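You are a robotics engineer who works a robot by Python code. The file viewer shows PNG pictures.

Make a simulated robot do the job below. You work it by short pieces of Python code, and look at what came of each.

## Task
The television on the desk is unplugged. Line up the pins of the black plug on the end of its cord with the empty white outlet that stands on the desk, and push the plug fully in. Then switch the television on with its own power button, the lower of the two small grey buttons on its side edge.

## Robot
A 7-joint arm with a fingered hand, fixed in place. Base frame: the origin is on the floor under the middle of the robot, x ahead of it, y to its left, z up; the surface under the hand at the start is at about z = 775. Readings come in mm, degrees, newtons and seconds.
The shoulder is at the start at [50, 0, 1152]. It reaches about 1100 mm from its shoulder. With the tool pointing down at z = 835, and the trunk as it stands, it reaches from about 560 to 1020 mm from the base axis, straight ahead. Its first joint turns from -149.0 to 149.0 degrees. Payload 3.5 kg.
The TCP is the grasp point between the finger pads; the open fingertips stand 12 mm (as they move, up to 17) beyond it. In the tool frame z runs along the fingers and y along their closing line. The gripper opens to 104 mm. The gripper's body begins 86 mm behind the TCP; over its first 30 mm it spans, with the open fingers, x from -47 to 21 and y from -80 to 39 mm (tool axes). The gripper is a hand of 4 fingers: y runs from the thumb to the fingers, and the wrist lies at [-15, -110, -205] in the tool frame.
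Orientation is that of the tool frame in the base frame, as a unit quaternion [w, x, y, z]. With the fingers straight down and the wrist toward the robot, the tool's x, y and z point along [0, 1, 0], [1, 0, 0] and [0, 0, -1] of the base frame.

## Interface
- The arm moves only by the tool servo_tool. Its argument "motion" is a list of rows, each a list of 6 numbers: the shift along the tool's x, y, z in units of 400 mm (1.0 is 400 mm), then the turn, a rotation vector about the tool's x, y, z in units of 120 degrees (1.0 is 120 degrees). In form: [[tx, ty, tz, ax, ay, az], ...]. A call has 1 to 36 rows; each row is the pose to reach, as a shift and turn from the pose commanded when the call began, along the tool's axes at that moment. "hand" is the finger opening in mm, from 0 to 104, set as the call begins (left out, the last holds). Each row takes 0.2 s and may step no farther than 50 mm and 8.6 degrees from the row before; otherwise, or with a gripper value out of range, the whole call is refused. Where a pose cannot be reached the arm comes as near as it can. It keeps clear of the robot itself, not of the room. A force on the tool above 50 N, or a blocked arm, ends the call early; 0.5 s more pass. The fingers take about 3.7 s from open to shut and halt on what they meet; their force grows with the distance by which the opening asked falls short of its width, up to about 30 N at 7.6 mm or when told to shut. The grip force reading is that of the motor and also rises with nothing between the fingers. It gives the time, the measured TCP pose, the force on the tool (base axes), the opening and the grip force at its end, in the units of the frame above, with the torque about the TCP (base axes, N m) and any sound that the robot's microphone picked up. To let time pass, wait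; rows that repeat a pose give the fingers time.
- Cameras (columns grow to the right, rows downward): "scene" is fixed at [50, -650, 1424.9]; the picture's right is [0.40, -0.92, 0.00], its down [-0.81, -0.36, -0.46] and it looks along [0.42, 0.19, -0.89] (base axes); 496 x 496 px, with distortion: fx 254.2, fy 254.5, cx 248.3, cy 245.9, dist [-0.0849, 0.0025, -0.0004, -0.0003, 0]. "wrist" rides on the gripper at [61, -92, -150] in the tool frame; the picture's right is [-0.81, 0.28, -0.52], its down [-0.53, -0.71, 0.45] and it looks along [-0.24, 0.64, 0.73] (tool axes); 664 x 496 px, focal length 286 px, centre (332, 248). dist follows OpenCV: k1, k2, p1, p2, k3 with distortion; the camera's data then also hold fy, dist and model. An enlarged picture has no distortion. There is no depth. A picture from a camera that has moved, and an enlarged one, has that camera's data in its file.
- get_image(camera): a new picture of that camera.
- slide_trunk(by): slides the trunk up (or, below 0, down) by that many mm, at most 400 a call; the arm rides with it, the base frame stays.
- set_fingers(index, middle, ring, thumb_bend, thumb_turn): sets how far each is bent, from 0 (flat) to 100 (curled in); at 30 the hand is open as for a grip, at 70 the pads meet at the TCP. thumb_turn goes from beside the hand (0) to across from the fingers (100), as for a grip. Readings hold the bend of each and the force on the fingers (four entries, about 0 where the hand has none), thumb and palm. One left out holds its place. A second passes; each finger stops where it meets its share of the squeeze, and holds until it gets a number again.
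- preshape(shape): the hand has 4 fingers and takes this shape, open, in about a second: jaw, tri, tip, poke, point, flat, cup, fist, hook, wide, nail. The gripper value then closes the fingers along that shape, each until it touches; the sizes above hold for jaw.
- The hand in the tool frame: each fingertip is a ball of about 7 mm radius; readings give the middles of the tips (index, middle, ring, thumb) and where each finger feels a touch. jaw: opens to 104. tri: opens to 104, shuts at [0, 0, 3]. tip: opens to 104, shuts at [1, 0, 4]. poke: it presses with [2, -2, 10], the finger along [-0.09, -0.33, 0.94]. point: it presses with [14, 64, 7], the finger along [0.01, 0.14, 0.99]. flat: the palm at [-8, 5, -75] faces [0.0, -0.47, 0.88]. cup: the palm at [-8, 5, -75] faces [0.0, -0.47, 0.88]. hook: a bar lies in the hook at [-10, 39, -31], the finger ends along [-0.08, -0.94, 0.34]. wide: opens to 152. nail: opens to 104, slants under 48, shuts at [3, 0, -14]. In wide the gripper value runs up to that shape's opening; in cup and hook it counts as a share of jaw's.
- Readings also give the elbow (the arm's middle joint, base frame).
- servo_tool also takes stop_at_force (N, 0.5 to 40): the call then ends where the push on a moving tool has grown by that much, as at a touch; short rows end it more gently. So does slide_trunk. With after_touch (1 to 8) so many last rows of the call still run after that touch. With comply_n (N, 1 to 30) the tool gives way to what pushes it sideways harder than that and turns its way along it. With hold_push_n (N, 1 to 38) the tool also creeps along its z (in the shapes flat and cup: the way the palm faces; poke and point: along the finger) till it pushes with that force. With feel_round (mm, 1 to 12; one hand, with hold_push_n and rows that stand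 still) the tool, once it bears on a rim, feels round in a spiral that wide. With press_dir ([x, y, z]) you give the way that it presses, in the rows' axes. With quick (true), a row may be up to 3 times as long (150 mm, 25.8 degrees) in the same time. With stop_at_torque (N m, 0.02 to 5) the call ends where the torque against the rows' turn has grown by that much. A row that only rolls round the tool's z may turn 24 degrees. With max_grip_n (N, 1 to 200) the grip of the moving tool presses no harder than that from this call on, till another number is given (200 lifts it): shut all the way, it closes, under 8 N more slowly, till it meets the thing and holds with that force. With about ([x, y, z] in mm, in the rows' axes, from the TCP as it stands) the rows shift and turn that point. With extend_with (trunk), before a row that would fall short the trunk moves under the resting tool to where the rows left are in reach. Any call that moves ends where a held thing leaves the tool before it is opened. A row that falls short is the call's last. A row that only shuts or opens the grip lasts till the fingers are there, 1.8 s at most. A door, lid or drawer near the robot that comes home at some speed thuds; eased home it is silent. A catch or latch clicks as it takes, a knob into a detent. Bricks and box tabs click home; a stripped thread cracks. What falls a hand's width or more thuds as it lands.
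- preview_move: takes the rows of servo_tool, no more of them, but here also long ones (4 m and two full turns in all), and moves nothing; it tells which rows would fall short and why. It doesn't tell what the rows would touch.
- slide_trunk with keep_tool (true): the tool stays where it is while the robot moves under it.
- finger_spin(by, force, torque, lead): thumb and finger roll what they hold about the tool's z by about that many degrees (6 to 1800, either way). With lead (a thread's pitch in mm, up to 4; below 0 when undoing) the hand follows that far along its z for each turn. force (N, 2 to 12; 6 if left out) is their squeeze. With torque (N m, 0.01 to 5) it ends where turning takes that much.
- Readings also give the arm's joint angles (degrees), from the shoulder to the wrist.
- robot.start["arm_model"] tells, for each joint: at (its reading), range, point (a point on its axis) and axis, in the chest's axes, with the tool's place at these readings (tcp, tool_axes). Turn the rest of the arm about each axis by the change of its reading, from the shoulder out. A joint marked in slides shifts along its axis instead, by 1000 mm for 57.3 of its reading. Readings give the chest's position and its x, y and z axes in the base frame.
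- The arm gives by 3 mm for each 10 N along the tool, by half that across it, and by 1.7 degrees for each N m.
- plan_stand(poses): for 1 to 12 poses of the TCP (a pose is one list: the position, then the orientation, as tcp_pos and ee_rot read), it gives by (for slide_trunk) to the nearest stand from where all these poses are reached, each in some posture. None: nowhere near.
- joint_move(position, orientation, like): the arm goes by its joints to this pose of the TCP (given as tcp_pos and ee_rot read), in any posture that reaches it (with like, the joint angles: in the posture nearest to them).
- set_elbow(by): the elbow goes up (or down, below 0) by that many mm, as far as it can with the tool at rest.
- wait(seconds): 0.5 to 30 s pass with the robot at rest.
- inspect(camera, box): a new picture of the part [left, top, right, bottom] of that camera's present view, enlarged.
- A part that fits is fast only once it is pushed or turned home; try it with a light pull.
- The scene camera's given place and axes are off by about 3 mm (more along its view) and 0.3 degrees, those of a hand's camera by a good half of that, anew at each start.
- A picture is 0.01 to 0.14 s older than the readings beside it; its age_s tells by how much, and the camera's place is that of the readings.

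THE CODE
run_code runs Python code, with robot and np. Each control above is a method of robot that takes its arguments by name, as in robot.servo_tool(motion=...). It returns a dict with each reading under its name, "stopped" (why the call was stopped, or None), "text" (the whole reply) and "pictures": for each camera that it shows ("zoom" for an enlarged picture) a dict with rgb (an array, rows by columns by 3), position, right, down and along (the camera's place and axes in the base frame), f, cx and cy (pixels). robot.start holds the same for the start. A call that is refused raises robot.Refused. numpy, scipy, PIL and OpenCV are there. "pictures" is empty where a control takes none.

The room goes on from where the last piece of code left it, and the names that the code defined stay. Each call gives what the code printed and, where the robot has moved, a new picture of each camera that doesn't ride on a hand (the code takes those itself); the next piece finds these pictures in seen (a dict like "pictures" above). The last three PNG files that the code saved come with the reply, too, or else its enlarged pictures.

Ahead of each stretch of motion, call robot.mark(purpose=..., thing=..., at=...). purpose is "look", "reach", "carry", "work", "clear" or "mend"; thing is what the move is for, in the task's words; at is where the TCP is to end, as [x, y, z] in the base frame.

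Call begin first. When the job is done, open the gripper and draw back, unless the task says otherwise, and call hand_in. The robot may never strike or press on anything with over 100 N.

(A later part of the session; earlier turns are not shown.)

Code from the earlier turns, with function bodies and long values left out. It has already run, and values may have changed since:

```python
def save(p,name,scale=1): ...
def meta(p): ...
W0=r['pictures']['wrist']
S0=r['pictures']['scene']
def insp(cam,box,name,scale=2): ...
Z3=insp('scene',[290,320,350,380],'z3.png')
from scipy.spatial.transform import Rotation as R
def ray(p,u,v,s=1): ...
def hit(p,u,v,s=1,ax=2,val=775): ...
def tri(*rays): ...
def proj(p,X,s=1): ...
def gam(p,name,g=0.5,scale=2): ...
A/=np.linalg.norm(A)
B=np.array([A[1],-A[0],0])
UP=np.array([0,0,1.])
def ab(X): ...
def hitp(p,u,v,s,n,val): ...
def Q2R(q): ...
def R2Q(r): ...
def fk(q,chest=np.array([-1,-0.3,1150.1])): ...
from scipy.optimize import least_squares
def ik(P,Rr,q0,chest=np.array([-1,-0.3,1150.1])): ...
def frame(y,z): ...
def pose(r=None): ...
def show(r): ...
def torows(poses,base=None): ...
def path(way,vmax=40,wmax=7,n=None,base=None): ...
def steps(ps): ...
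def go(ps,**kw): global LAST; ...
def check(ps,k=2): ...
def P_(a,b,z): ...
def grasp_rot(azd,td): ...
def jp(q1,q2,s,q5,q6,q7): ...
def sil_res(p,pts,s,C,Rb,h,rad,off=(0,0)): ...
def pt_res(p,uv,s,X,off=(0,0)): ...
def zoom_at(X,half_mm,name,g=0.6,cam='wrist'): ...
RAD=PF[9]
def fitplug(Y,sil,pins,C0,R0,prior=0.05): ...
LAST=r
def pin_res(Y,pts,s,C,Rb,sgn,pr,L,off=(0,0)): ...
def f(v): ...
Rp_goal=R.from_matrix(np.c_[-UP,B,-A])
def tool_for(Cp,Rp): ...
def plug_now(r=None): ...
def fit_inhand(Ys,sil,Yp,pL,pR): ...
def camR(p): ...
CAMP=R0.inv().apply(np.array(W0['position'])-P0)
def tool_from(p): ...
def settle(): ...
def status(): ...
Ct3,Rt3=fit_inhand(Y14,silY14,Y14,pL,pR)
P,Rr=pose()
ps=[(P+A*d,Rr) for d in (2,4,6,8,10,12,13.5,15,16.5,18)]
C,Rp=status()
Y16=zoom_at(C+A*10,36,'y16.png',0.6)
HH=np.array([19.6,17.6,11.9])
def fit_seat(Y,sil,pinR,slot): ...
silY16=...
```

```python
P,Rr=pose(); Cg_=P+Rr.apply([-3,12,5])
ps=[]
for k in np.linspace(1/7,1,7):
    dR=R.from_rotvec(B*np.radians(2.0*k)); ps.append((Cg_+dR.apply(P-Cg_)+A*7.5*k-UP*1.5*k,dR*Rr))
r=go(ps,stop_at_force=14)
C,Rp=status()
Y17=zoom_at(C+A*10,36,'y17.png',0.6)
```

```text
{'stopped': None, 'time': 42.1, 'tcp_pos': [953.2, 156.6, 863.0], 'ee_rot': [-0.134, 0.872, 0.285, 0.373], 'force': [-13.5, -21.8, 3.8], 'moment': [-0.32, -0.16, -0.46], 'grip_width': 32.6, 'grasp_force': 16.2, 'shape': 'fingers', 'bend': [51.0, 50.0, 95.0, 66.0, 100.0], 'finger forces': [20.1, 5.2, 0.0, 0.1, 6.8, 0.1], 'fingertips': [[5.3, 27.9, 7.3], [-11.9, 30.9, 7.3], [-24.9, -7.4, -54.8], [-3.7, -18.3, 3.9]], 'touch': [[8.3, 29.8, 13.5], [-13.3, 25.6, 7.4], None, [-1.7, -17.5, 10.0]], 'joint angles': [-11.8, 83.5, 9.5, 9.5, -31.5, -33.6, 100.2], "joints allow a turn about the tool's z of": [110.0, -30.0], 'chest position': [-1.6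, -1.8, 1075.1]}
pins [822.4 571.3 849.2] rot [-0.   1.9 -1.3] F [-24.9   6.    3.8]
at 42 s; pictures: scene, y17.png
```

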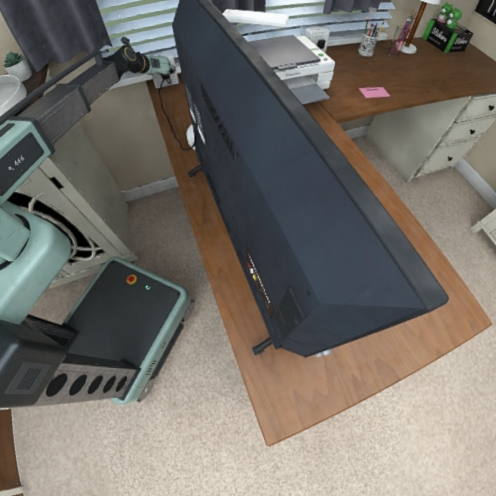

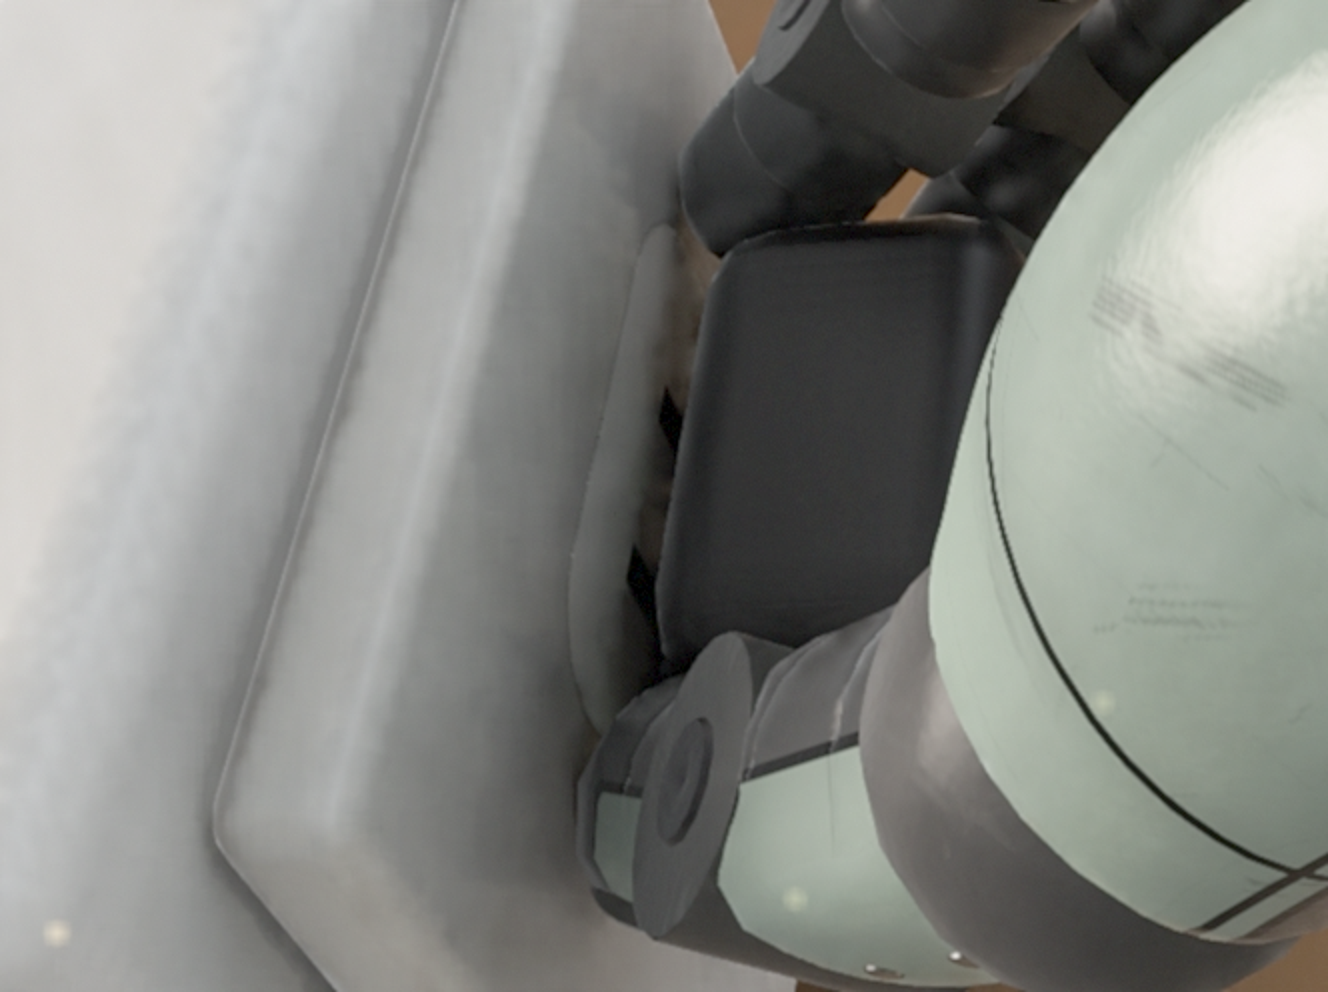

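```python
silY17=[(775,230),(850,222),(945,214),(990,221),(1020,255),(735,248),(712,280),(695,360),(675,470),(660,570),(657,620),(664,655)]
C17,R17=fit_seat(Y17,silY17,[],(629,563))
PK=np.array([2,-2,10.]); PD=np.array([-0.09,-0.33,0.94]); PD/=np.linalg.norm(PD)
def poke_rot(t,yaw):
    return R.from_rotvec(-UP*np.radians(yaw))*frame(B,A*np.cos(np.radians(t))-UP*np.sin(np.radians(t)))
for t_,y_ in ((20,15),(12,15),(8,18)):
    Rk=poke_rot(t_,y_); q,e=ik(P_(757,566.5,846)-Rk.apply(PK),Rk,LAST['joint angles'],np.array(LAST['chest position'])); print(t_,y_,ab(Rk.apply(PD))*100,q,ab(fk(q,np.array(LAST['chest position']))[2][5]))
Rk=poke_rot(10,17)
P,Rr=pose(); Pk=P_(755,566.5,846)-Rk.apply(PK)
ps0=[(P-A*d-B*b,Rr) for d,b in ((3,0),(6,0),(8,0),(9.5,0),(12,0))]
ps=ps0+path([(P-A*36,Rr),(Pk-A*8,Rk)],vmax=9,wmax=5,base=ps0[-1])
check(ps)
```

```text
slot top [798.6 558.5 859.5]
cost 0.09132112135684906 C [782.4 565.4 848.5] gap 4.280912512519626 rot [-0.2 -4.8  1.1]
tips [[-11.   23.9  -8.6]
 [  2.6  24.6   2.4]
 [-27.6 -21.1  52.3]
 [ -7.8 -23.2  -7.8]]
20 15 [ 90.9  -9.8 -40.6] [-10.7  75.5   8.2   8.2 -83.4 -19.  166.3] [584.1 407.9 903.7]
12 15 [ 95.5  -8.6 -28.3] [ -10.5   73.     8.3    8.3 -110.3  -19.4  197.3] [578.3 406.3 874.1]
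8 18 [ 97.5  -3.  -22. ] [ -11.6   71.9    8.4    8.4 -116.   -24.6  205.9] [585.6 396.8 859.1]
20 (np.float64(7.37221525732808), np.float64(5.6202737193635635))
0 tcp ab [784.5 560.2 860.6] wrist ab [642.1 431.  993.2] [-11.8  83.6   9.4   9.4 -31.8 -33.7 100.7]
2 tcp ab [779.5 560.2 860.6] wrist ab [637.1 431.  993.2] [-11.5  83.5   9.3   9.3 -31.6 -33.5 100.4]
4 tcp ab [775.5 560.2 860.6] wrist ab [633.1 431.  993.2] [-11.4  83.5   9.2   9.2 -31.4 -33.4 100.1]
6 tcp ab [768.7 560.  860.6] wrist ab [626.3 430.8 993.2] [-11.1  83.4   9.1   9.1 -31.1 -33.2  99.7]
8 tcp ab [754.7 559.8 860.6] wrist ab [612.3 430.6 993.2] [-10.4  83.3   8.7   8.7 -30.4 -32.8  98.9]
10 tcp ab [748.1 561.2 860.2] wrist ab [604.3 431.  990.4] [-10.1  83.    8.6   8.6 -30.7 -31.8  99.5]
12 tcp ab [743.3 562.8 858.3] wrist ab [593.1 427.2 975. ] [ -9.8  81.7   8.3   8.3 -35.4 -27.5 106.8]
14 tcp ab [739.6 564.2 854.9] wrist ab [580.9 419.6 946.9] [ -9.7  79.1   8.    8.  -49.4 -21.3 125.3]
16 tcp ab [737.3 565.1 850.3] wrist ab [572.9 409.4 907.3] [-10.   75.7   7.9   7.9 -82.4 -17.8 164.6]
18 tcp ab [736.7 565.4 846.4] wrist ab [572.7 401.2 872.5] [ -10.6   72.7    8.1    8.1 -110.3  -21.1  197.9]
19 tcp ab [736.7 565.4 845.8] wrist ab [573.2 400.  866.6] [ -10.7   72.2    8.1    8.1 -113.8  -22.2  202.3]
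would fall short: row 18, 19, 20 (row 18: joint 7 at its end (1 is at the shoulder); short by 2.0 mm and 4.0 degrees; another posture of the arm reaches the last pose; with extend_with the robot looks for a place from which the rows are in reach)
fingertips at the last pose, as now bent (base frame): [[948.0, 107.0, 846.0], [947.0, 103.0, 830.0], [873.0, 105.0, 827.0], [921.0, 145.0, 838.0]]
at 42 s; pictures: scene
```

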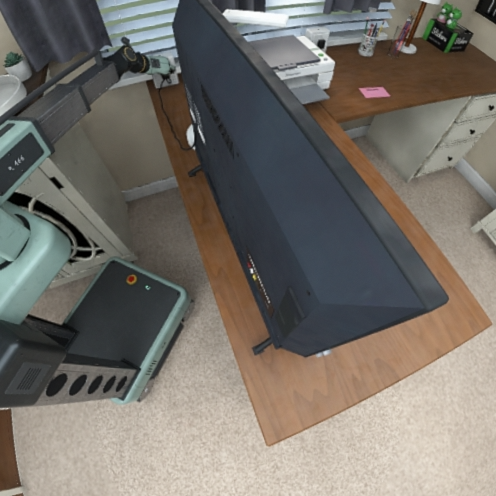

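```python
Z11=robot.inspect(camera='scene',box=[154,70,180,96])['pictures']['zoom']; gam(Z11,'z11.png',0.5)
def poke_rot(phi,down=0,D=A):
    Rb_=frame(np.cross(D,UP),D); v=Rb_.apply(PD); ax=np.cross(v,D); Rb_=R.from_rotvec(ax/np.linalg.norm(ax)*np.arccos(v@D))*Rb_
    return R.from_rotvec(np.cross(UP,D)*np.radians(down))*R.from_rotvec(D*np.radians(phi))*Rb_
ch=np.array(LAST['chest position'])
for phi in (15,30,45,60):
  for dn in (0,8):
    Rk=poke_rot(phi,dn); q,e=ik(P_(757,566.5,846)-Rk.apply(PK),Rk,LAST['joint angles'],ch); print(phi,dn,np.degrees((Rr.inv()*Rk).magnitude()).round(),q,ab(fk(q,ch)[2][5]),'cam',ab(P_(775,566.5,846)+Rk.apply(CAMP-PK)))
```

```text
15 0 48.0 [ -12.3   71.8    8.5    8.5 -109.1  -24.8  216.9] [592.1 390.3 857.4] cam [648.6 445.3 926.9]
15 8 41.0 [-12.5  73.6   8.4   8.4 -93.9 -24.4 195.8] [595.2 390.3 880.2] cam [661.1 445.3 943.7]
30 0 51.0 [-11.7  75.5   8.2   8.2 -68.4 -20.7 185.9] [592.  399.3 902.6] cam [648.6 470.4 955.5]
30 8 45.0 [-12.1  77.4   8.3   8.3 -56.2 -26.1 168.1] [601.5 399.3 925. ] cam [665.1 470.4 972. ]
45 0 58.0 [-10.3  79.    8.3   8.3 -28.8 -25.6 155.9] [592.  419.6 943.9] cam [648.6 502.  976.6]
45 8 52.0 [-11.   81.    8.5   8.5 -28.2 -33.9 150.3] [607.3 419.6 965.9] cam [668. 502. 993.]
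60 0 67.0 [ -8.2  82.1   8.6   8.6  -4.8 -35.7 141.7] [592.  450.  978.6] cam [648.6 538.  988.9]
60 8 63.0 [ -9.2  84.    9.    9.   -9.9 -44.2 142.4] [ 612.1  450.  1000.2] cam [ 669.7  538.  1005.1]
at 42 s; pictures: z11.png
```

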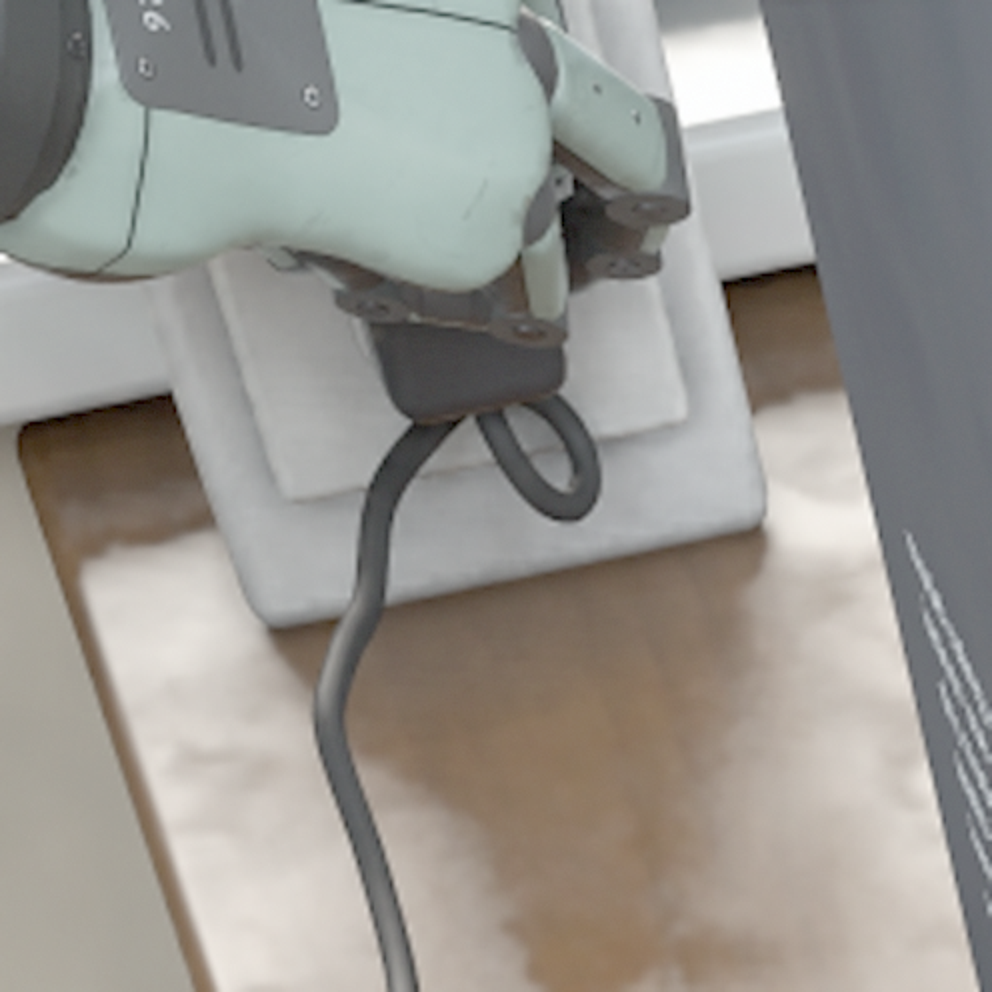

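```python
Rk=poke_rot(45,4)
P,Rr=pose(); Pk=P_(750,565.5,845.5)-Rk.apply(PK)
ps0=[(P-A*d,Rr) for d in (3,6,8,9.5,12)]
ps=ps0+path([(P-A*36,Rr),(Pk,Rk)],vmax=9,wmax=6,base=ps0[-1])
tx=robot.preview_move(motion=torows(ps))['text']; print(tx,steps(ps))
if 'every row' in tx:
    robot.mark(purpose='reach',thing='back of the black plug, to push it fully in',at=[float(v) for v in Pk])
    r=go(ps,hand=62)
    settle(); print(ab(pose()[0]))
    Y18=zoom_at(P_(785,566,838),45,'y18.png',0.6)
```

```text
every row is in reach
fingertips at the last pose, as now bent (base frame): [[942.0, 113.0, 826.0], [934.0, 119.0, 812.0], [867.0, 125.0, 841.0], [925.0, 149.0, 850.0]] (np.float64(8.019844714977802), np.float64(7.547404978095091))
{'stopped': None, 'time': 46.9, 'tcp_pos': [927.8, 132.9, 841.2], 'ee_rot': [-0.36, 0.778, -0.097, 0.506], 'force': [-0.2, 0.3, -0.1], 'moment': [0.0, 0.02, 0.0], 'grip_width': 61.5, 'grasp_force': 0.1, 'shape': 'tri', 'bend': [46.0, 46.0, 95.0, 48.0, 99.0], 'finger forces': [0.0, 0.0, 0.0, 0.0, 0.0, 0.0], 'fingertips': [[7.5, 38.1, 3.9], [-8.6, 38.5, 3.4], [-24.9, -7.4, -54.8], [0.1, -38.3, 3.0]], 'joint angles': [-10.5, 79.6, 8.4, 8.4, -26.2, -28.5, 150.6], "joints allow a turn about the tool's z of": [120.0, -20.0], 'chest position': [-0.3, 1.4, 1074.8]}
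[752.8 556.8 841. ]
at 47 s; pictures: scene, y18.png
```

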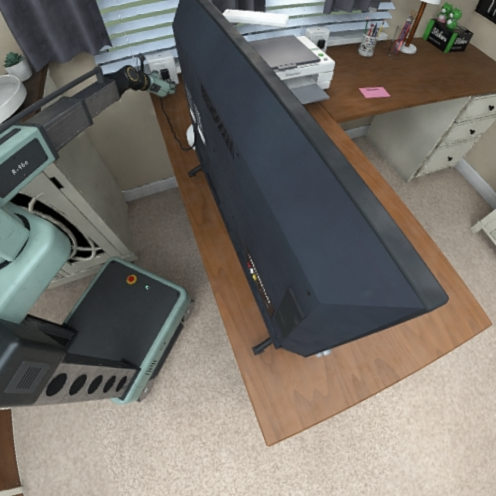

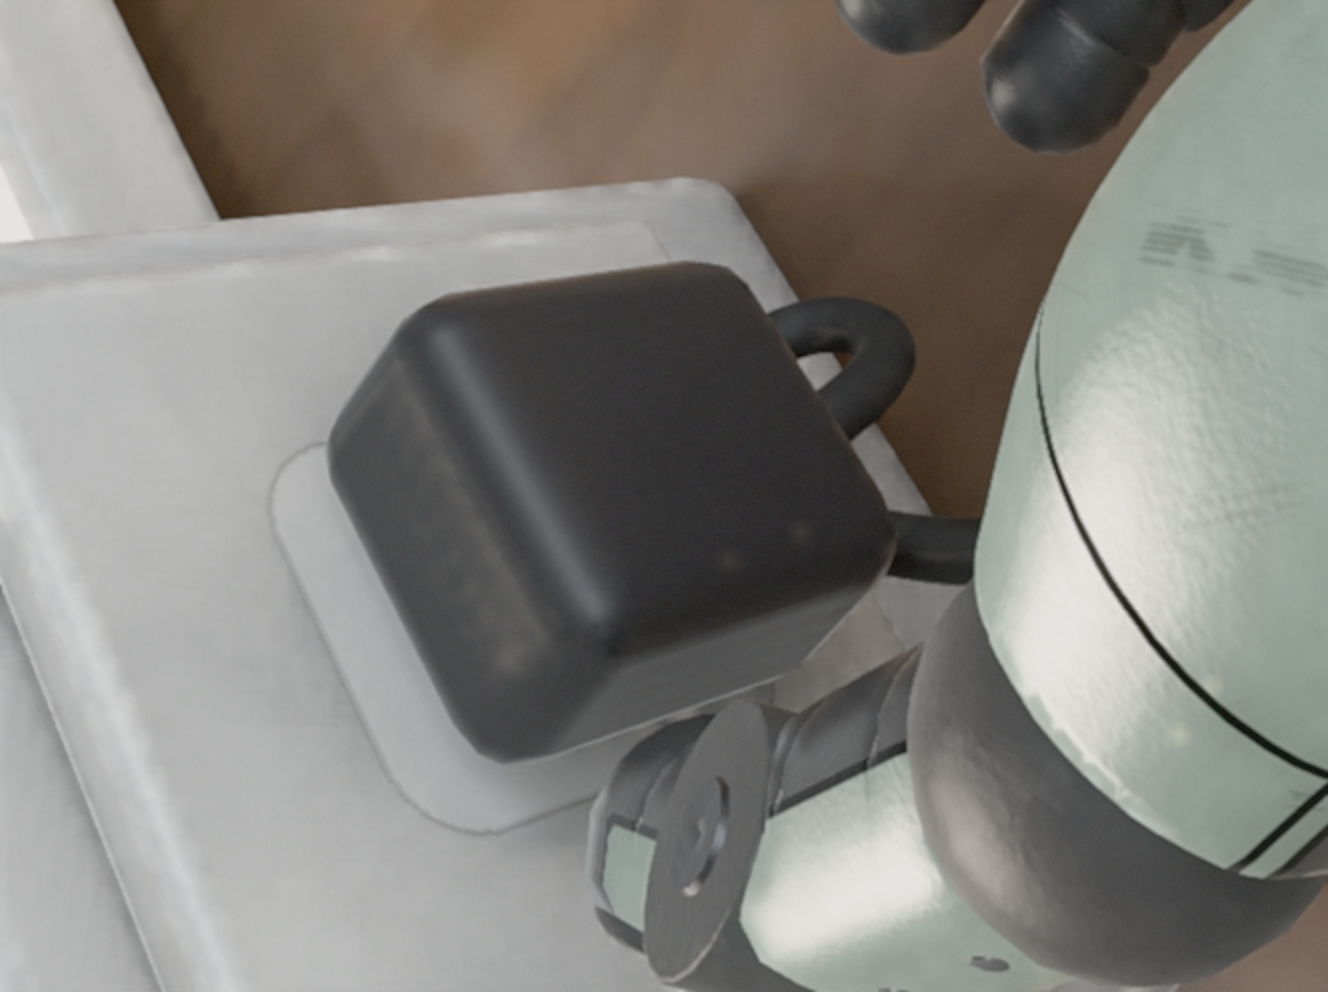

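```python
sil18=[(450,295),(560,278),(680,261),(725,267),(750,290),(800,365),(860,460),(893,525),(888,570),(850,612),(800,668),(700,704),(600,737),(520,761),(480,753),(450,712),(400,612),(350,515),(327,455),(345,405),(395,333),(420,307)]
def fit_out(Y,sil,rectL,rectT):
    # plug pose with its pins in the holes; holes from the outline of the socket in the same picture
    bl=np.mean([ab(hitp(Y,*uv,2,A,798.6))[1] for uv in rectL]); zt=np.mean([ab(hitp(Y,*uv,2,A,798.6))[2] for uv in rectT]); hole=np.array([bl+19.3,zt-21.7]); print('hole',hole)
    def f(v):
        C=v[:3]; Rb=Rp_goal*R.from_rotvec(np.radians(v[3:6])); n=Rb.apply([0,0,-1]); E=C+n*(798.6-C@A)/(n@A)
        return np.r_[sil_res(Y,sil,2,C,Rb,HH,RAD),1.0*(ab(E)[1:]-hole)]
    s=least_squares(f,np.r_[P_(783,566,846),0,0,0]); C=s.x[:3]; Rb=Rp_goal*R.from_rotvec(np.radians(s.x[3:6]))
    print('cost',s.cost,'C',ab(C),'gap',798.6-C@A-HH[2],'rot',ab(np.degrees((Rb*Rp_goal.inv()).as_rotvec()))); return C,Rb
C18,R18=fit_out(Y18,sil18,[(520,825),(580,803)],[(290,570),(375,755)])
Pk=P_(751,C18@B,C18[2]-1.5)-Rk.apply(PK)
r=go(path([(Pk,Rk)],n=4))
r=robot.preshape(shape='poke'); LAST=r; show(r); settle()
P,Rr=pose(); print(ab(P+Rr.apply(LAST['fingertips'][0])))
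Y19=zoom_at(P_(770,566,838),55,'y19.png',0.6)
```

```text
hole [566.8 845.6]
cost 0.2862775406602682 C [782.6 566.9 845.8] gap 4.118519590046253 rot [ 0.7 -0.5  1.3]
{'stopped': None, 'time': 48.0, 'tcp_pos': [923.8, 119.8, 845.5], 'ee_rot': [-0.356, 0.778, -0.104, 0.507], 'force': [-0.2, 1.4, 0.6], 'moment': [0.03, -0.02, 0.01], 'grip_width': 61.5, 'grasp_force': 0.0, 'shape': 'tri', 'bend': [46.0, 46.0, 95.0, 48.0, 99.0], 'finger forces': [0.0, 0.0, 0.0, 0.0, 0.0, 0.0], 'fingertips': [[7.5, 38.1, 3.9], [-8.6, 38.5, 3.4], [-24.9, -7.4, -54.8], [0.1, -38.3, 3.0]], 'joint angles': [-9.8, 79.8, 8.3, 8.3, -26.5, -28.9, 151.0], "joints allow a turn about the tool's z of": [120.0, -20.0], 'chest position': [-0.3, 1.4, 1074.8]}
{'stopped': None, 'time': 49.6, 'tcp_pos': [923.6, 119.4, 845.6], 'ee_rot': [-0.355, 0.778, -0.103, 0.508], 'force': [0.2, -0.5, 0.8], 'moment': [0.0, 0.01, -0.01], 'grip_width': 0.2, 'grasp_force': 0.1, 'shape': 'poke', 'bend': [65.0, 91.0, 91.0, 100.0, 93.0], 'finger forces': [0.1, 0.0, 0.0, 0.0, 0.0, 0.1], 'fingertips': [[2.4, 7.0, 4.6], [-8.0, -3.4, -45.0], [-25.9, -7.8, -48.5], [10.9, 0.7, -37.2]], 'joint angles': [-9.8, 79.8, 8.3, 8.3, -26.6, -28.9, 151.1], 'chest position': [-0.3, 1.4, 1074.7]}
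[741.9 573.2 840.9]
at 50 s; pictures: scene, y19.png
```

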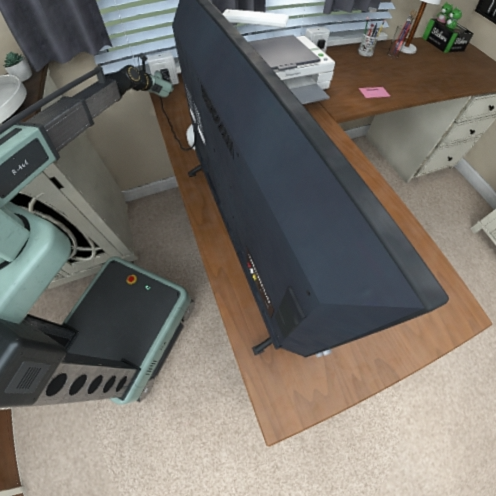

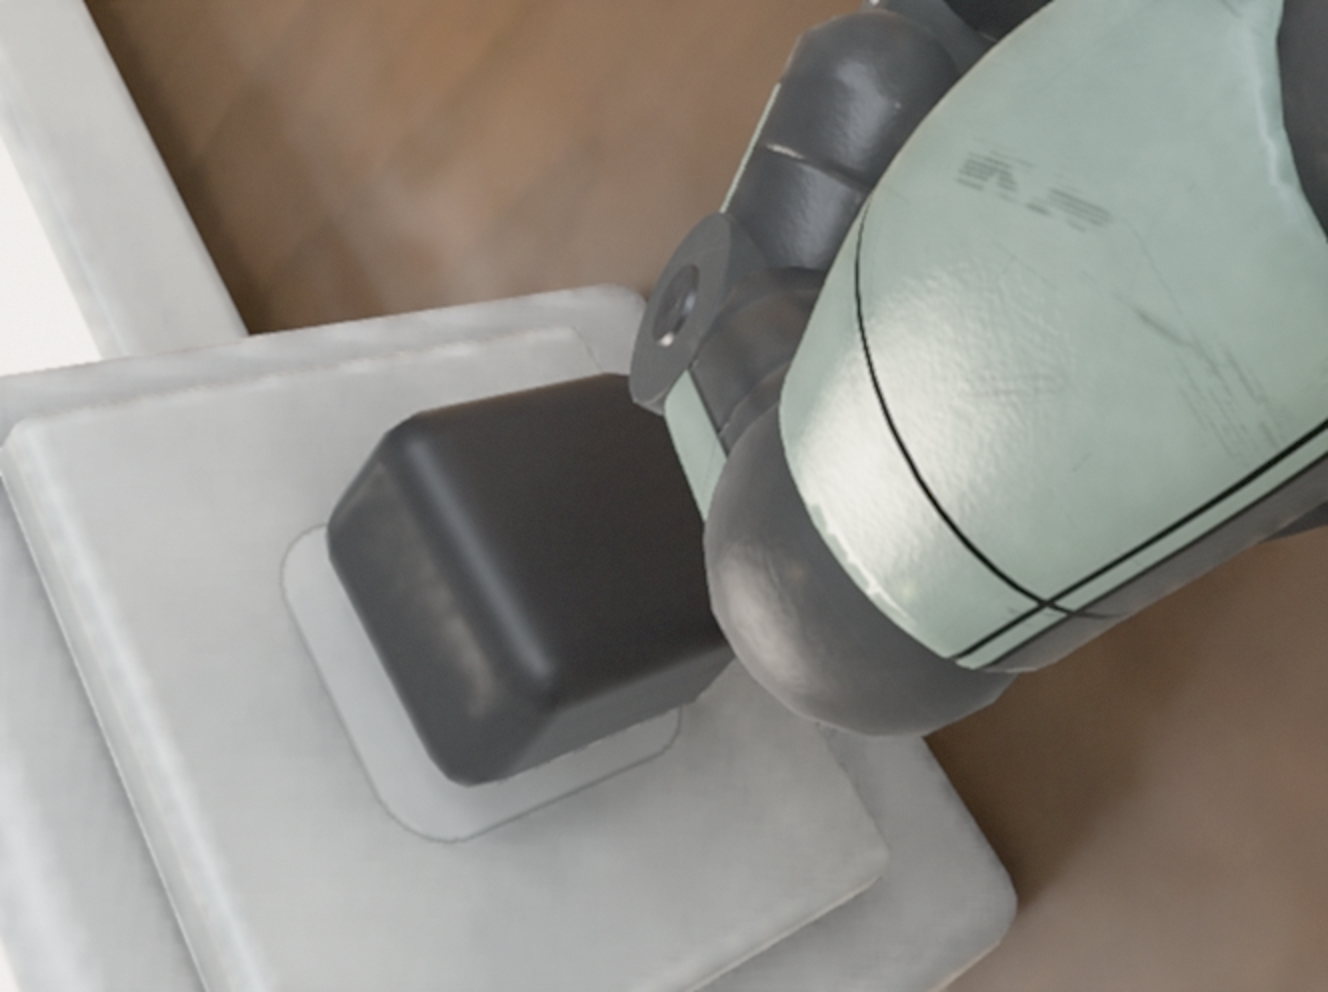

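```python
PK2=np.array([2.2,2.5,10.5])
def tipstat():
    settle(); P,Rr=pose(); t=LAST.get('touch'); print('ball',ab(P+Rr.apply(LAST['fingertips'][0])),'touch',None if not t or t[0] is None else ab(P+Rr.apply(t[0])),'F',ab(LAST['force']))
ps=[(P_(a,566.5,845)-Rk.apply(PK2),Rk) for a in (753,758,763,767,770,772.5,775,777.5,780,782,784,786)]
robot.mark(purpose='work',thing='push the black plug fully in',at=[float(v) for v in P_(775,566.5,845)-Rk.apply(PK2)])
r=go(ps,stop_at_force=30); tipstat()
Y20=zoom_at(P_(785,566,845),45,'y20.png',0.6)
```

```text
{'stopped': None, 'time': 52.6, 'tcp_pos': [938.8, 141.1, 848.4], 'ee_rot': [-0.346, 0.779, -0.107, 0.511], 'force': [-16.6, -13.3, -0.5], 'moment': [-0.02, 0.03, -0.11], 'grip_width': 0.2, 'grasp_force': 0.0, 'shape': 'poke', 'bend': [70.0, 93.0, 95.0, 100.0, 100.0], 'finger forces': [20.9, 0.0, 0.0, 0.0, 0.0, 0.0], 'fingertips': [[1.8, -0.1, 2.9], [-9.5, -4.6, -47.3], [-24.9, -7.0, -55.0], [6.0, -3.5, -41.8]], 'touch': [[1.4, 3.0, 9.6], None, None, None], 'joint angles': [-11.8, 80.3, 8.8, 8.8, -30.7, -31.1, 155.6], "joints allow a turn about the tool's z of": [120.0, -20.0], 'chest position': [-1.7, -0.2, 1076.0], 'heard': 'snap'}
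ball [770.5 561.7 849.3] touch [775.4 565.6 845.4] F [-21.2  -2.2  -0.5]
at 53 s; pictures: scene, y20.png
```

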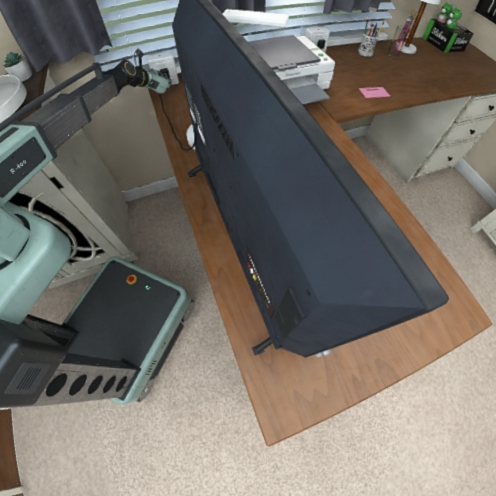

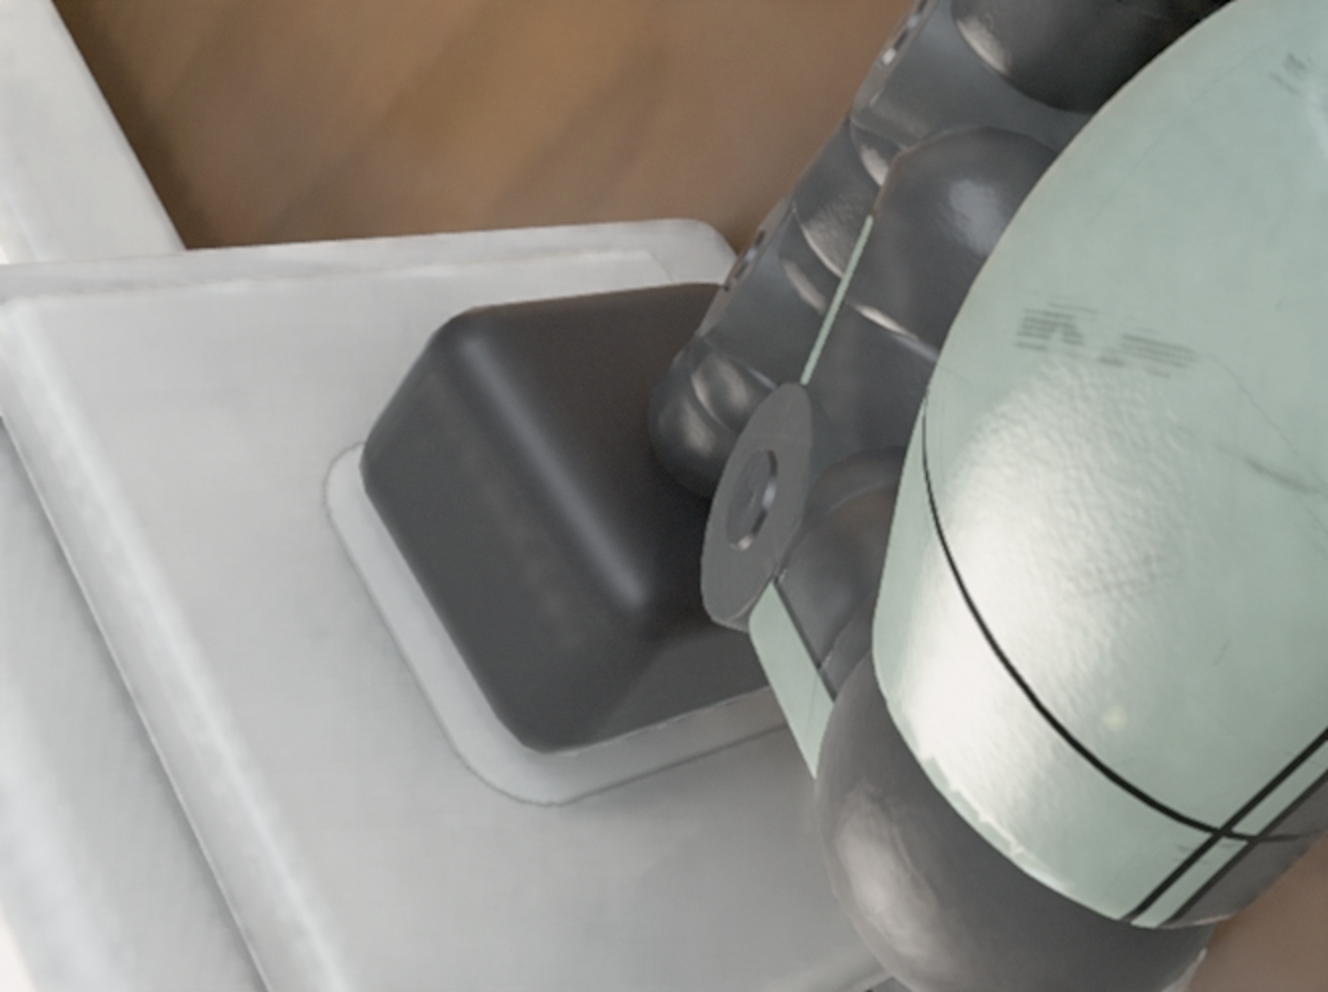

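```python
sil20=[(475,308),(560,298),(690,283),(445,323),(410,375),(372,435),(360,470),(385,525),(440,620),(500,722),(530,748),(565,751),(660,722),(760,691)]
C20,R20=fit_out(Y20,sil20,[(600,792),(760,737)],[(345,555),(450,738)])
```

```text
hole [566.7 846.8]
cost 0.09325503318735184 C [786.  567.1 847.1] gap 0.7129875066485507 rot [ 1.  -1.8  2. ]
at 53 s; pictures: none, as the robot has not moved
```

```python
P,Rr=pose()
r=go([(P+A*d,Rr) for d in (2,4,5.5)],stop_at_force=14); tipstat()
Y21=zoom_at(P_(785,566,845),45,'y21.png',0.6)
```

```text
{'stopped': None, 'time': 53.7, 'tcp_pos': [938.8, 143.5, 847.7], 'ee_rot': [-0.345, 0.779, -0.109, 0.512], 'force': [-23.3, -18.5, 0.7], 'moment': [-0.09, 0.06, -0.24], 'grip_width': 0.2, 'grasp_force': 0.1, 'shape': 'poke', 'bend': [70.0, 93.0, 95.0, 100.0, 100.0], 'finger forces': [29.5, 0.0, 0.0, 0.0, 0.1, 0.0], 'fingertips': [[1.8, 2.6, 4.4], [-9.5, -4.6, -47.3], [-24.9, -7.0, -55.0], [6.0, -3.5, -41.8]], 'touch': [[2.6, 5.2, 10.8], None, None, None], 'joint angles': [-12.1, 80.4, 8.9, 8.9, -31.3, -31.5, 156.5], "joints allow a turn about the tool's z of": [120.0, -20.0], 'chest position': [-3.6, -0.5, 1076.2]}
ball [771.  563.8 846.6] touch [775.9 568.  844. ] F [-29.6  -3.3   0.7]
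at 54 s; pictures: scene, y21.png
```

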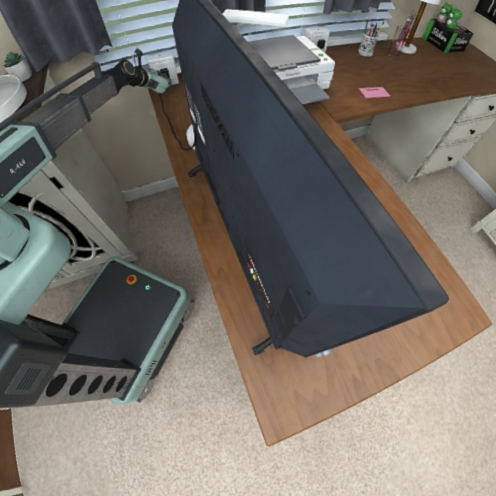

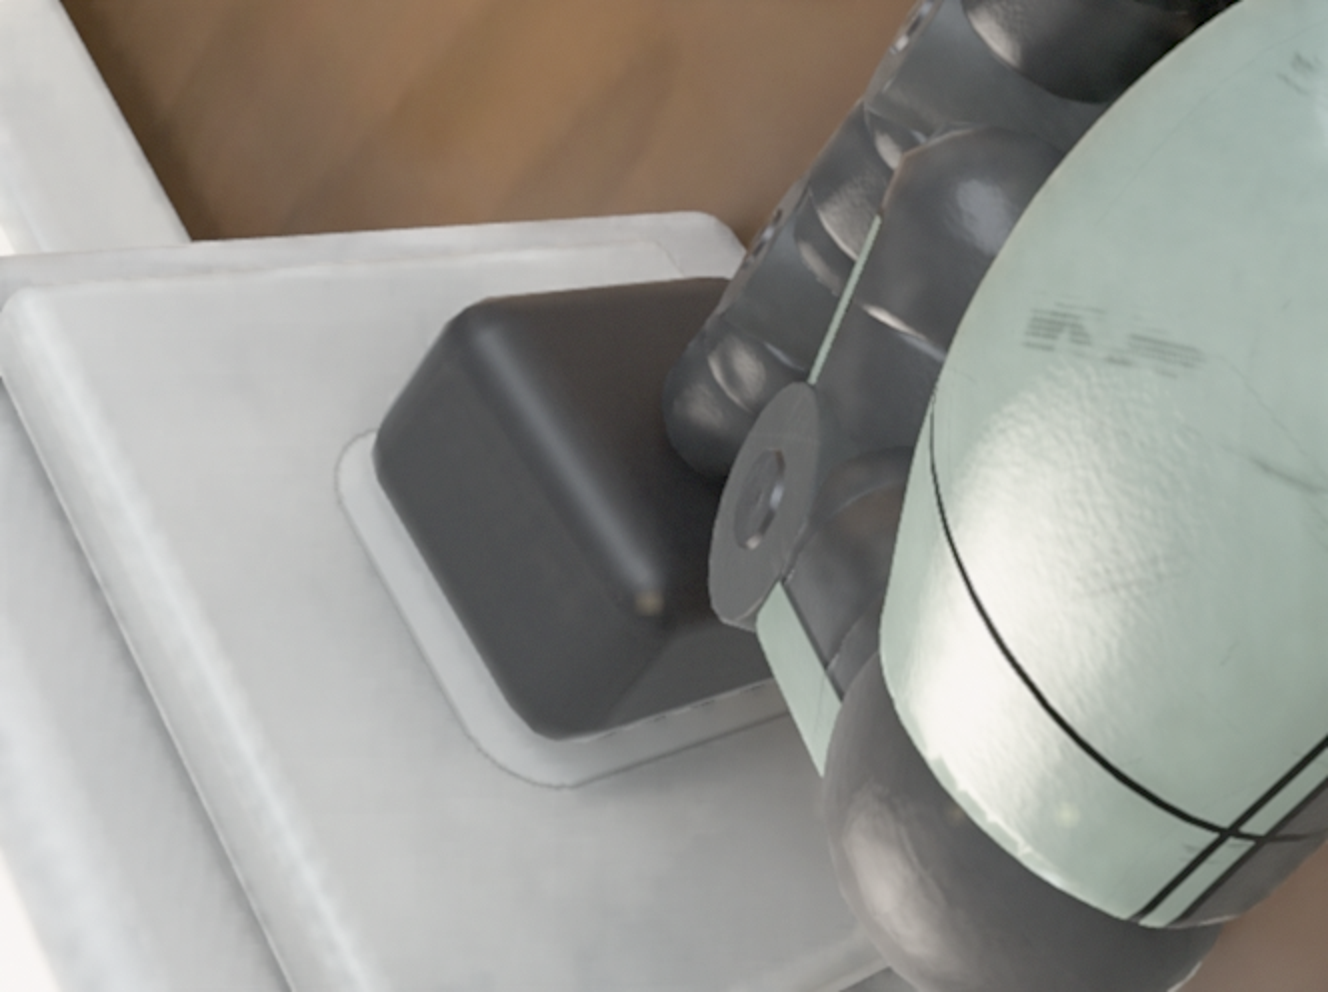

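```python
def rab(p,u,v,s): o,d=ray(p,u,v,s); return ab(o),ab(d)
def isect2(r1,r2):
    (o1,d1),(o2,d2)=r1,r2; t=np.linalg.solve(np.c_[d1[1:],-d2[1:]],(o2-o1)[1:]); return o1+d1*t[0]
print('top edge rear of bezel',isect2(rab(S0,860,622,2),rab(W0,900,132,1.5)))
print('top edge front',isect2(rab(S0,896,598,2),rab(W0,900,119,1.5)))
print('back panel top',isect2(rab(S0,637,608,2),rab(W0,700,165,1.5)))
for b in (600,610,620,630,640):
    print(b,'lower',ab(hitp(Z3,500,588,2,B,b)),'upper',ab(hitp(Z3,622,553,2,B,b)),'bottom',ab(hitp(Z3,250,603,2,B,b)),'side',ab(hitp(Z3,480,537,2,B,b)))
print('back corners',[ab(hitp(S0,u,v,2,B,575)) for u,v in ((637,608),(552,695))])
print('brown table',ab(hit(S0,22,820,2,val=750)),ab(hit(S0,42,970,2,val=750)),ab(hit(S0,42,970,2,val=450)))
ch=np.array([-0.3,0.5,1075.2])
for phi in (0,15,30,45):
    Rk=poke_rot(phi,0); q,e=ik(P_(-440,620,900)-Rk.apply(PK),Rk,[100,80,10,10,70,-90,20],ch); print(phi,q,ab(fk(q,ch)[2][5]),'cam',ab(P_(-440,620,900)+Rk.apply(CAMP-PK)))
```

```text
top edge rear of bezel [-432.2  623.  1262.3]
top edge front [-430.7  638.5 1265.2]
back panel top [-390.6  575.2 1204.6]
600 lower [-436.4  600.  1046.1] upper [-436.2  600.  1084.4] bottom [-431.3  600.   947.3] side [-432.   600.  1047.5]
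610 lower [-437.7  610.  1009.5] upper [-437.5  610.  1051.4] bottom [-432.2  610.   901. ] side [-432.9  610.  1010.9]
620 lower [-439.1  620.   972.8] upper [-438.9  620.  1018.4] bottom [-433.1  620.   854.7] side [-433.9  620.   974.4]
630 lower [-440.5  630.   936.1] upper [-440.3  630.   985.4] bottom [-434.   630.   808.4] side [-434.8  630.   937.8]
640 lower [-441.9  640.   899.4] upper [-441.6  640.   952.4] bottom [-434.9  640.   762.2] side [-435.8  640.   901.2]
back corners [array([-390.7,  575. , 1205.1]), array([-389.5,  575. ,  825.9])]
brown table [-310.5  -97.1  750. ] [-488.8  -98.   750. ] [-518.4 -362.4  450. ]
0 [102.5  74.5  11.2  11.2  93.3 -91.8 -11.5] [-604.9  446.9  865.3] cam [-566.4  482.   946.8]
15 [102.7  77.8  10.8  10.8  81.  -89.6  -0.1] [-604.9  443.8  911.3] cam [-566.4  498.8  980.9]
30 [102.2  81.1  10.7  10.7  68.6 -89.8  11.6] [-604.9  452.7  956.5] cam [-566.4  523.9 1009.5]
45 [100.9  84.3  10.9  10.9  56.6 -92.6  23.1] [-604.9  473.1  997.8] cam [-566.4  555.5 1030.6]
at 54 s; pictures: none, as the robot has not moved
```

```python
P,Rr=pose()
w1=(P-A*55+UP*3,Rr)
p,r_,_=fk([-3,87,6.0,6.0,-12,-38,125],ch); print(ab(p))
ps=path([w1,(p,r_)],vmax=22,wmax=5)
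tx=robot.preview_move(motion=torows(ps))['text']; print(tx,steps(ps),len(ps))
if 'every row' in tx:
    robot.mark(purpose='clear',thing='black plug',at=[float(v) for v in p])
    r=go(ps); settle(); print(ab(pose()[0]))
    Y22=zoom_at(P_(785,566,835),70,'y22.png',0.6)
    Z12=insp('scene',[143,55,188,100],'z12.png')
```

```text
[633.2 573.7 914.9]
every row is in reach
fingertips at the last pose, as now bent (base frame): [[871.0, 46.0, 912.0], [823.0, 30.0, 926.0], [807.0, 34.0, 919.0], [836.0, 27.0, 935.0]] (np.float64(18.284132976264374), np.float64(2.132747318204976)) 12
{'stopped': None, 'time': 56.5, 'tcp_pos': [865.4, 46.1, 913.8], 'ee_rot': [-0.328, 0.822, -0.053, 0.463], 'force': [0.3, 0.7, 0.1], 'moment': [-0.03, 0.02, 0.04], 'grip_width': 0.2, 'grasp_force': 0.1, 'shape': 'poke', 'bend': [71.0, 93.0, 95.0, 100.0, 100.0], 'finger forces': [0.0, 0.0, 0.0, 0.0, 0.0, 0.0], 'fingertips': [[2.1, -1.6, 3.5], [-9.5, -4.6, -47.3], [-24.9, -7.0, -55.0], [6.0, -3.5, -41.8]], 'joint angles': [-3.4, 86.7, 6.4, 6.4, -11.9, -37.4, 124.7], "joints allow a turn about the tool's z of": [110.0, -40.0], 'chest position': [-0.2, 0.9, 1075.2]}
[648.1 576.6 912.7]
z12.png {'position': [50.0, -650.0, 1424.9], 'right': [0.4011, -0.916, 0.0], 'down': [-0.8117, -0.3554, -0.4635], 'along': [0.4246, 0.1859, -0.8861], 'f': 2334.5, 'cx': 1053.5, 'cy': 1880.5, 'age_s': 0.102} (496, 496, 3)
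at 56 s; pictures: scene, y22.png, z12.png
```

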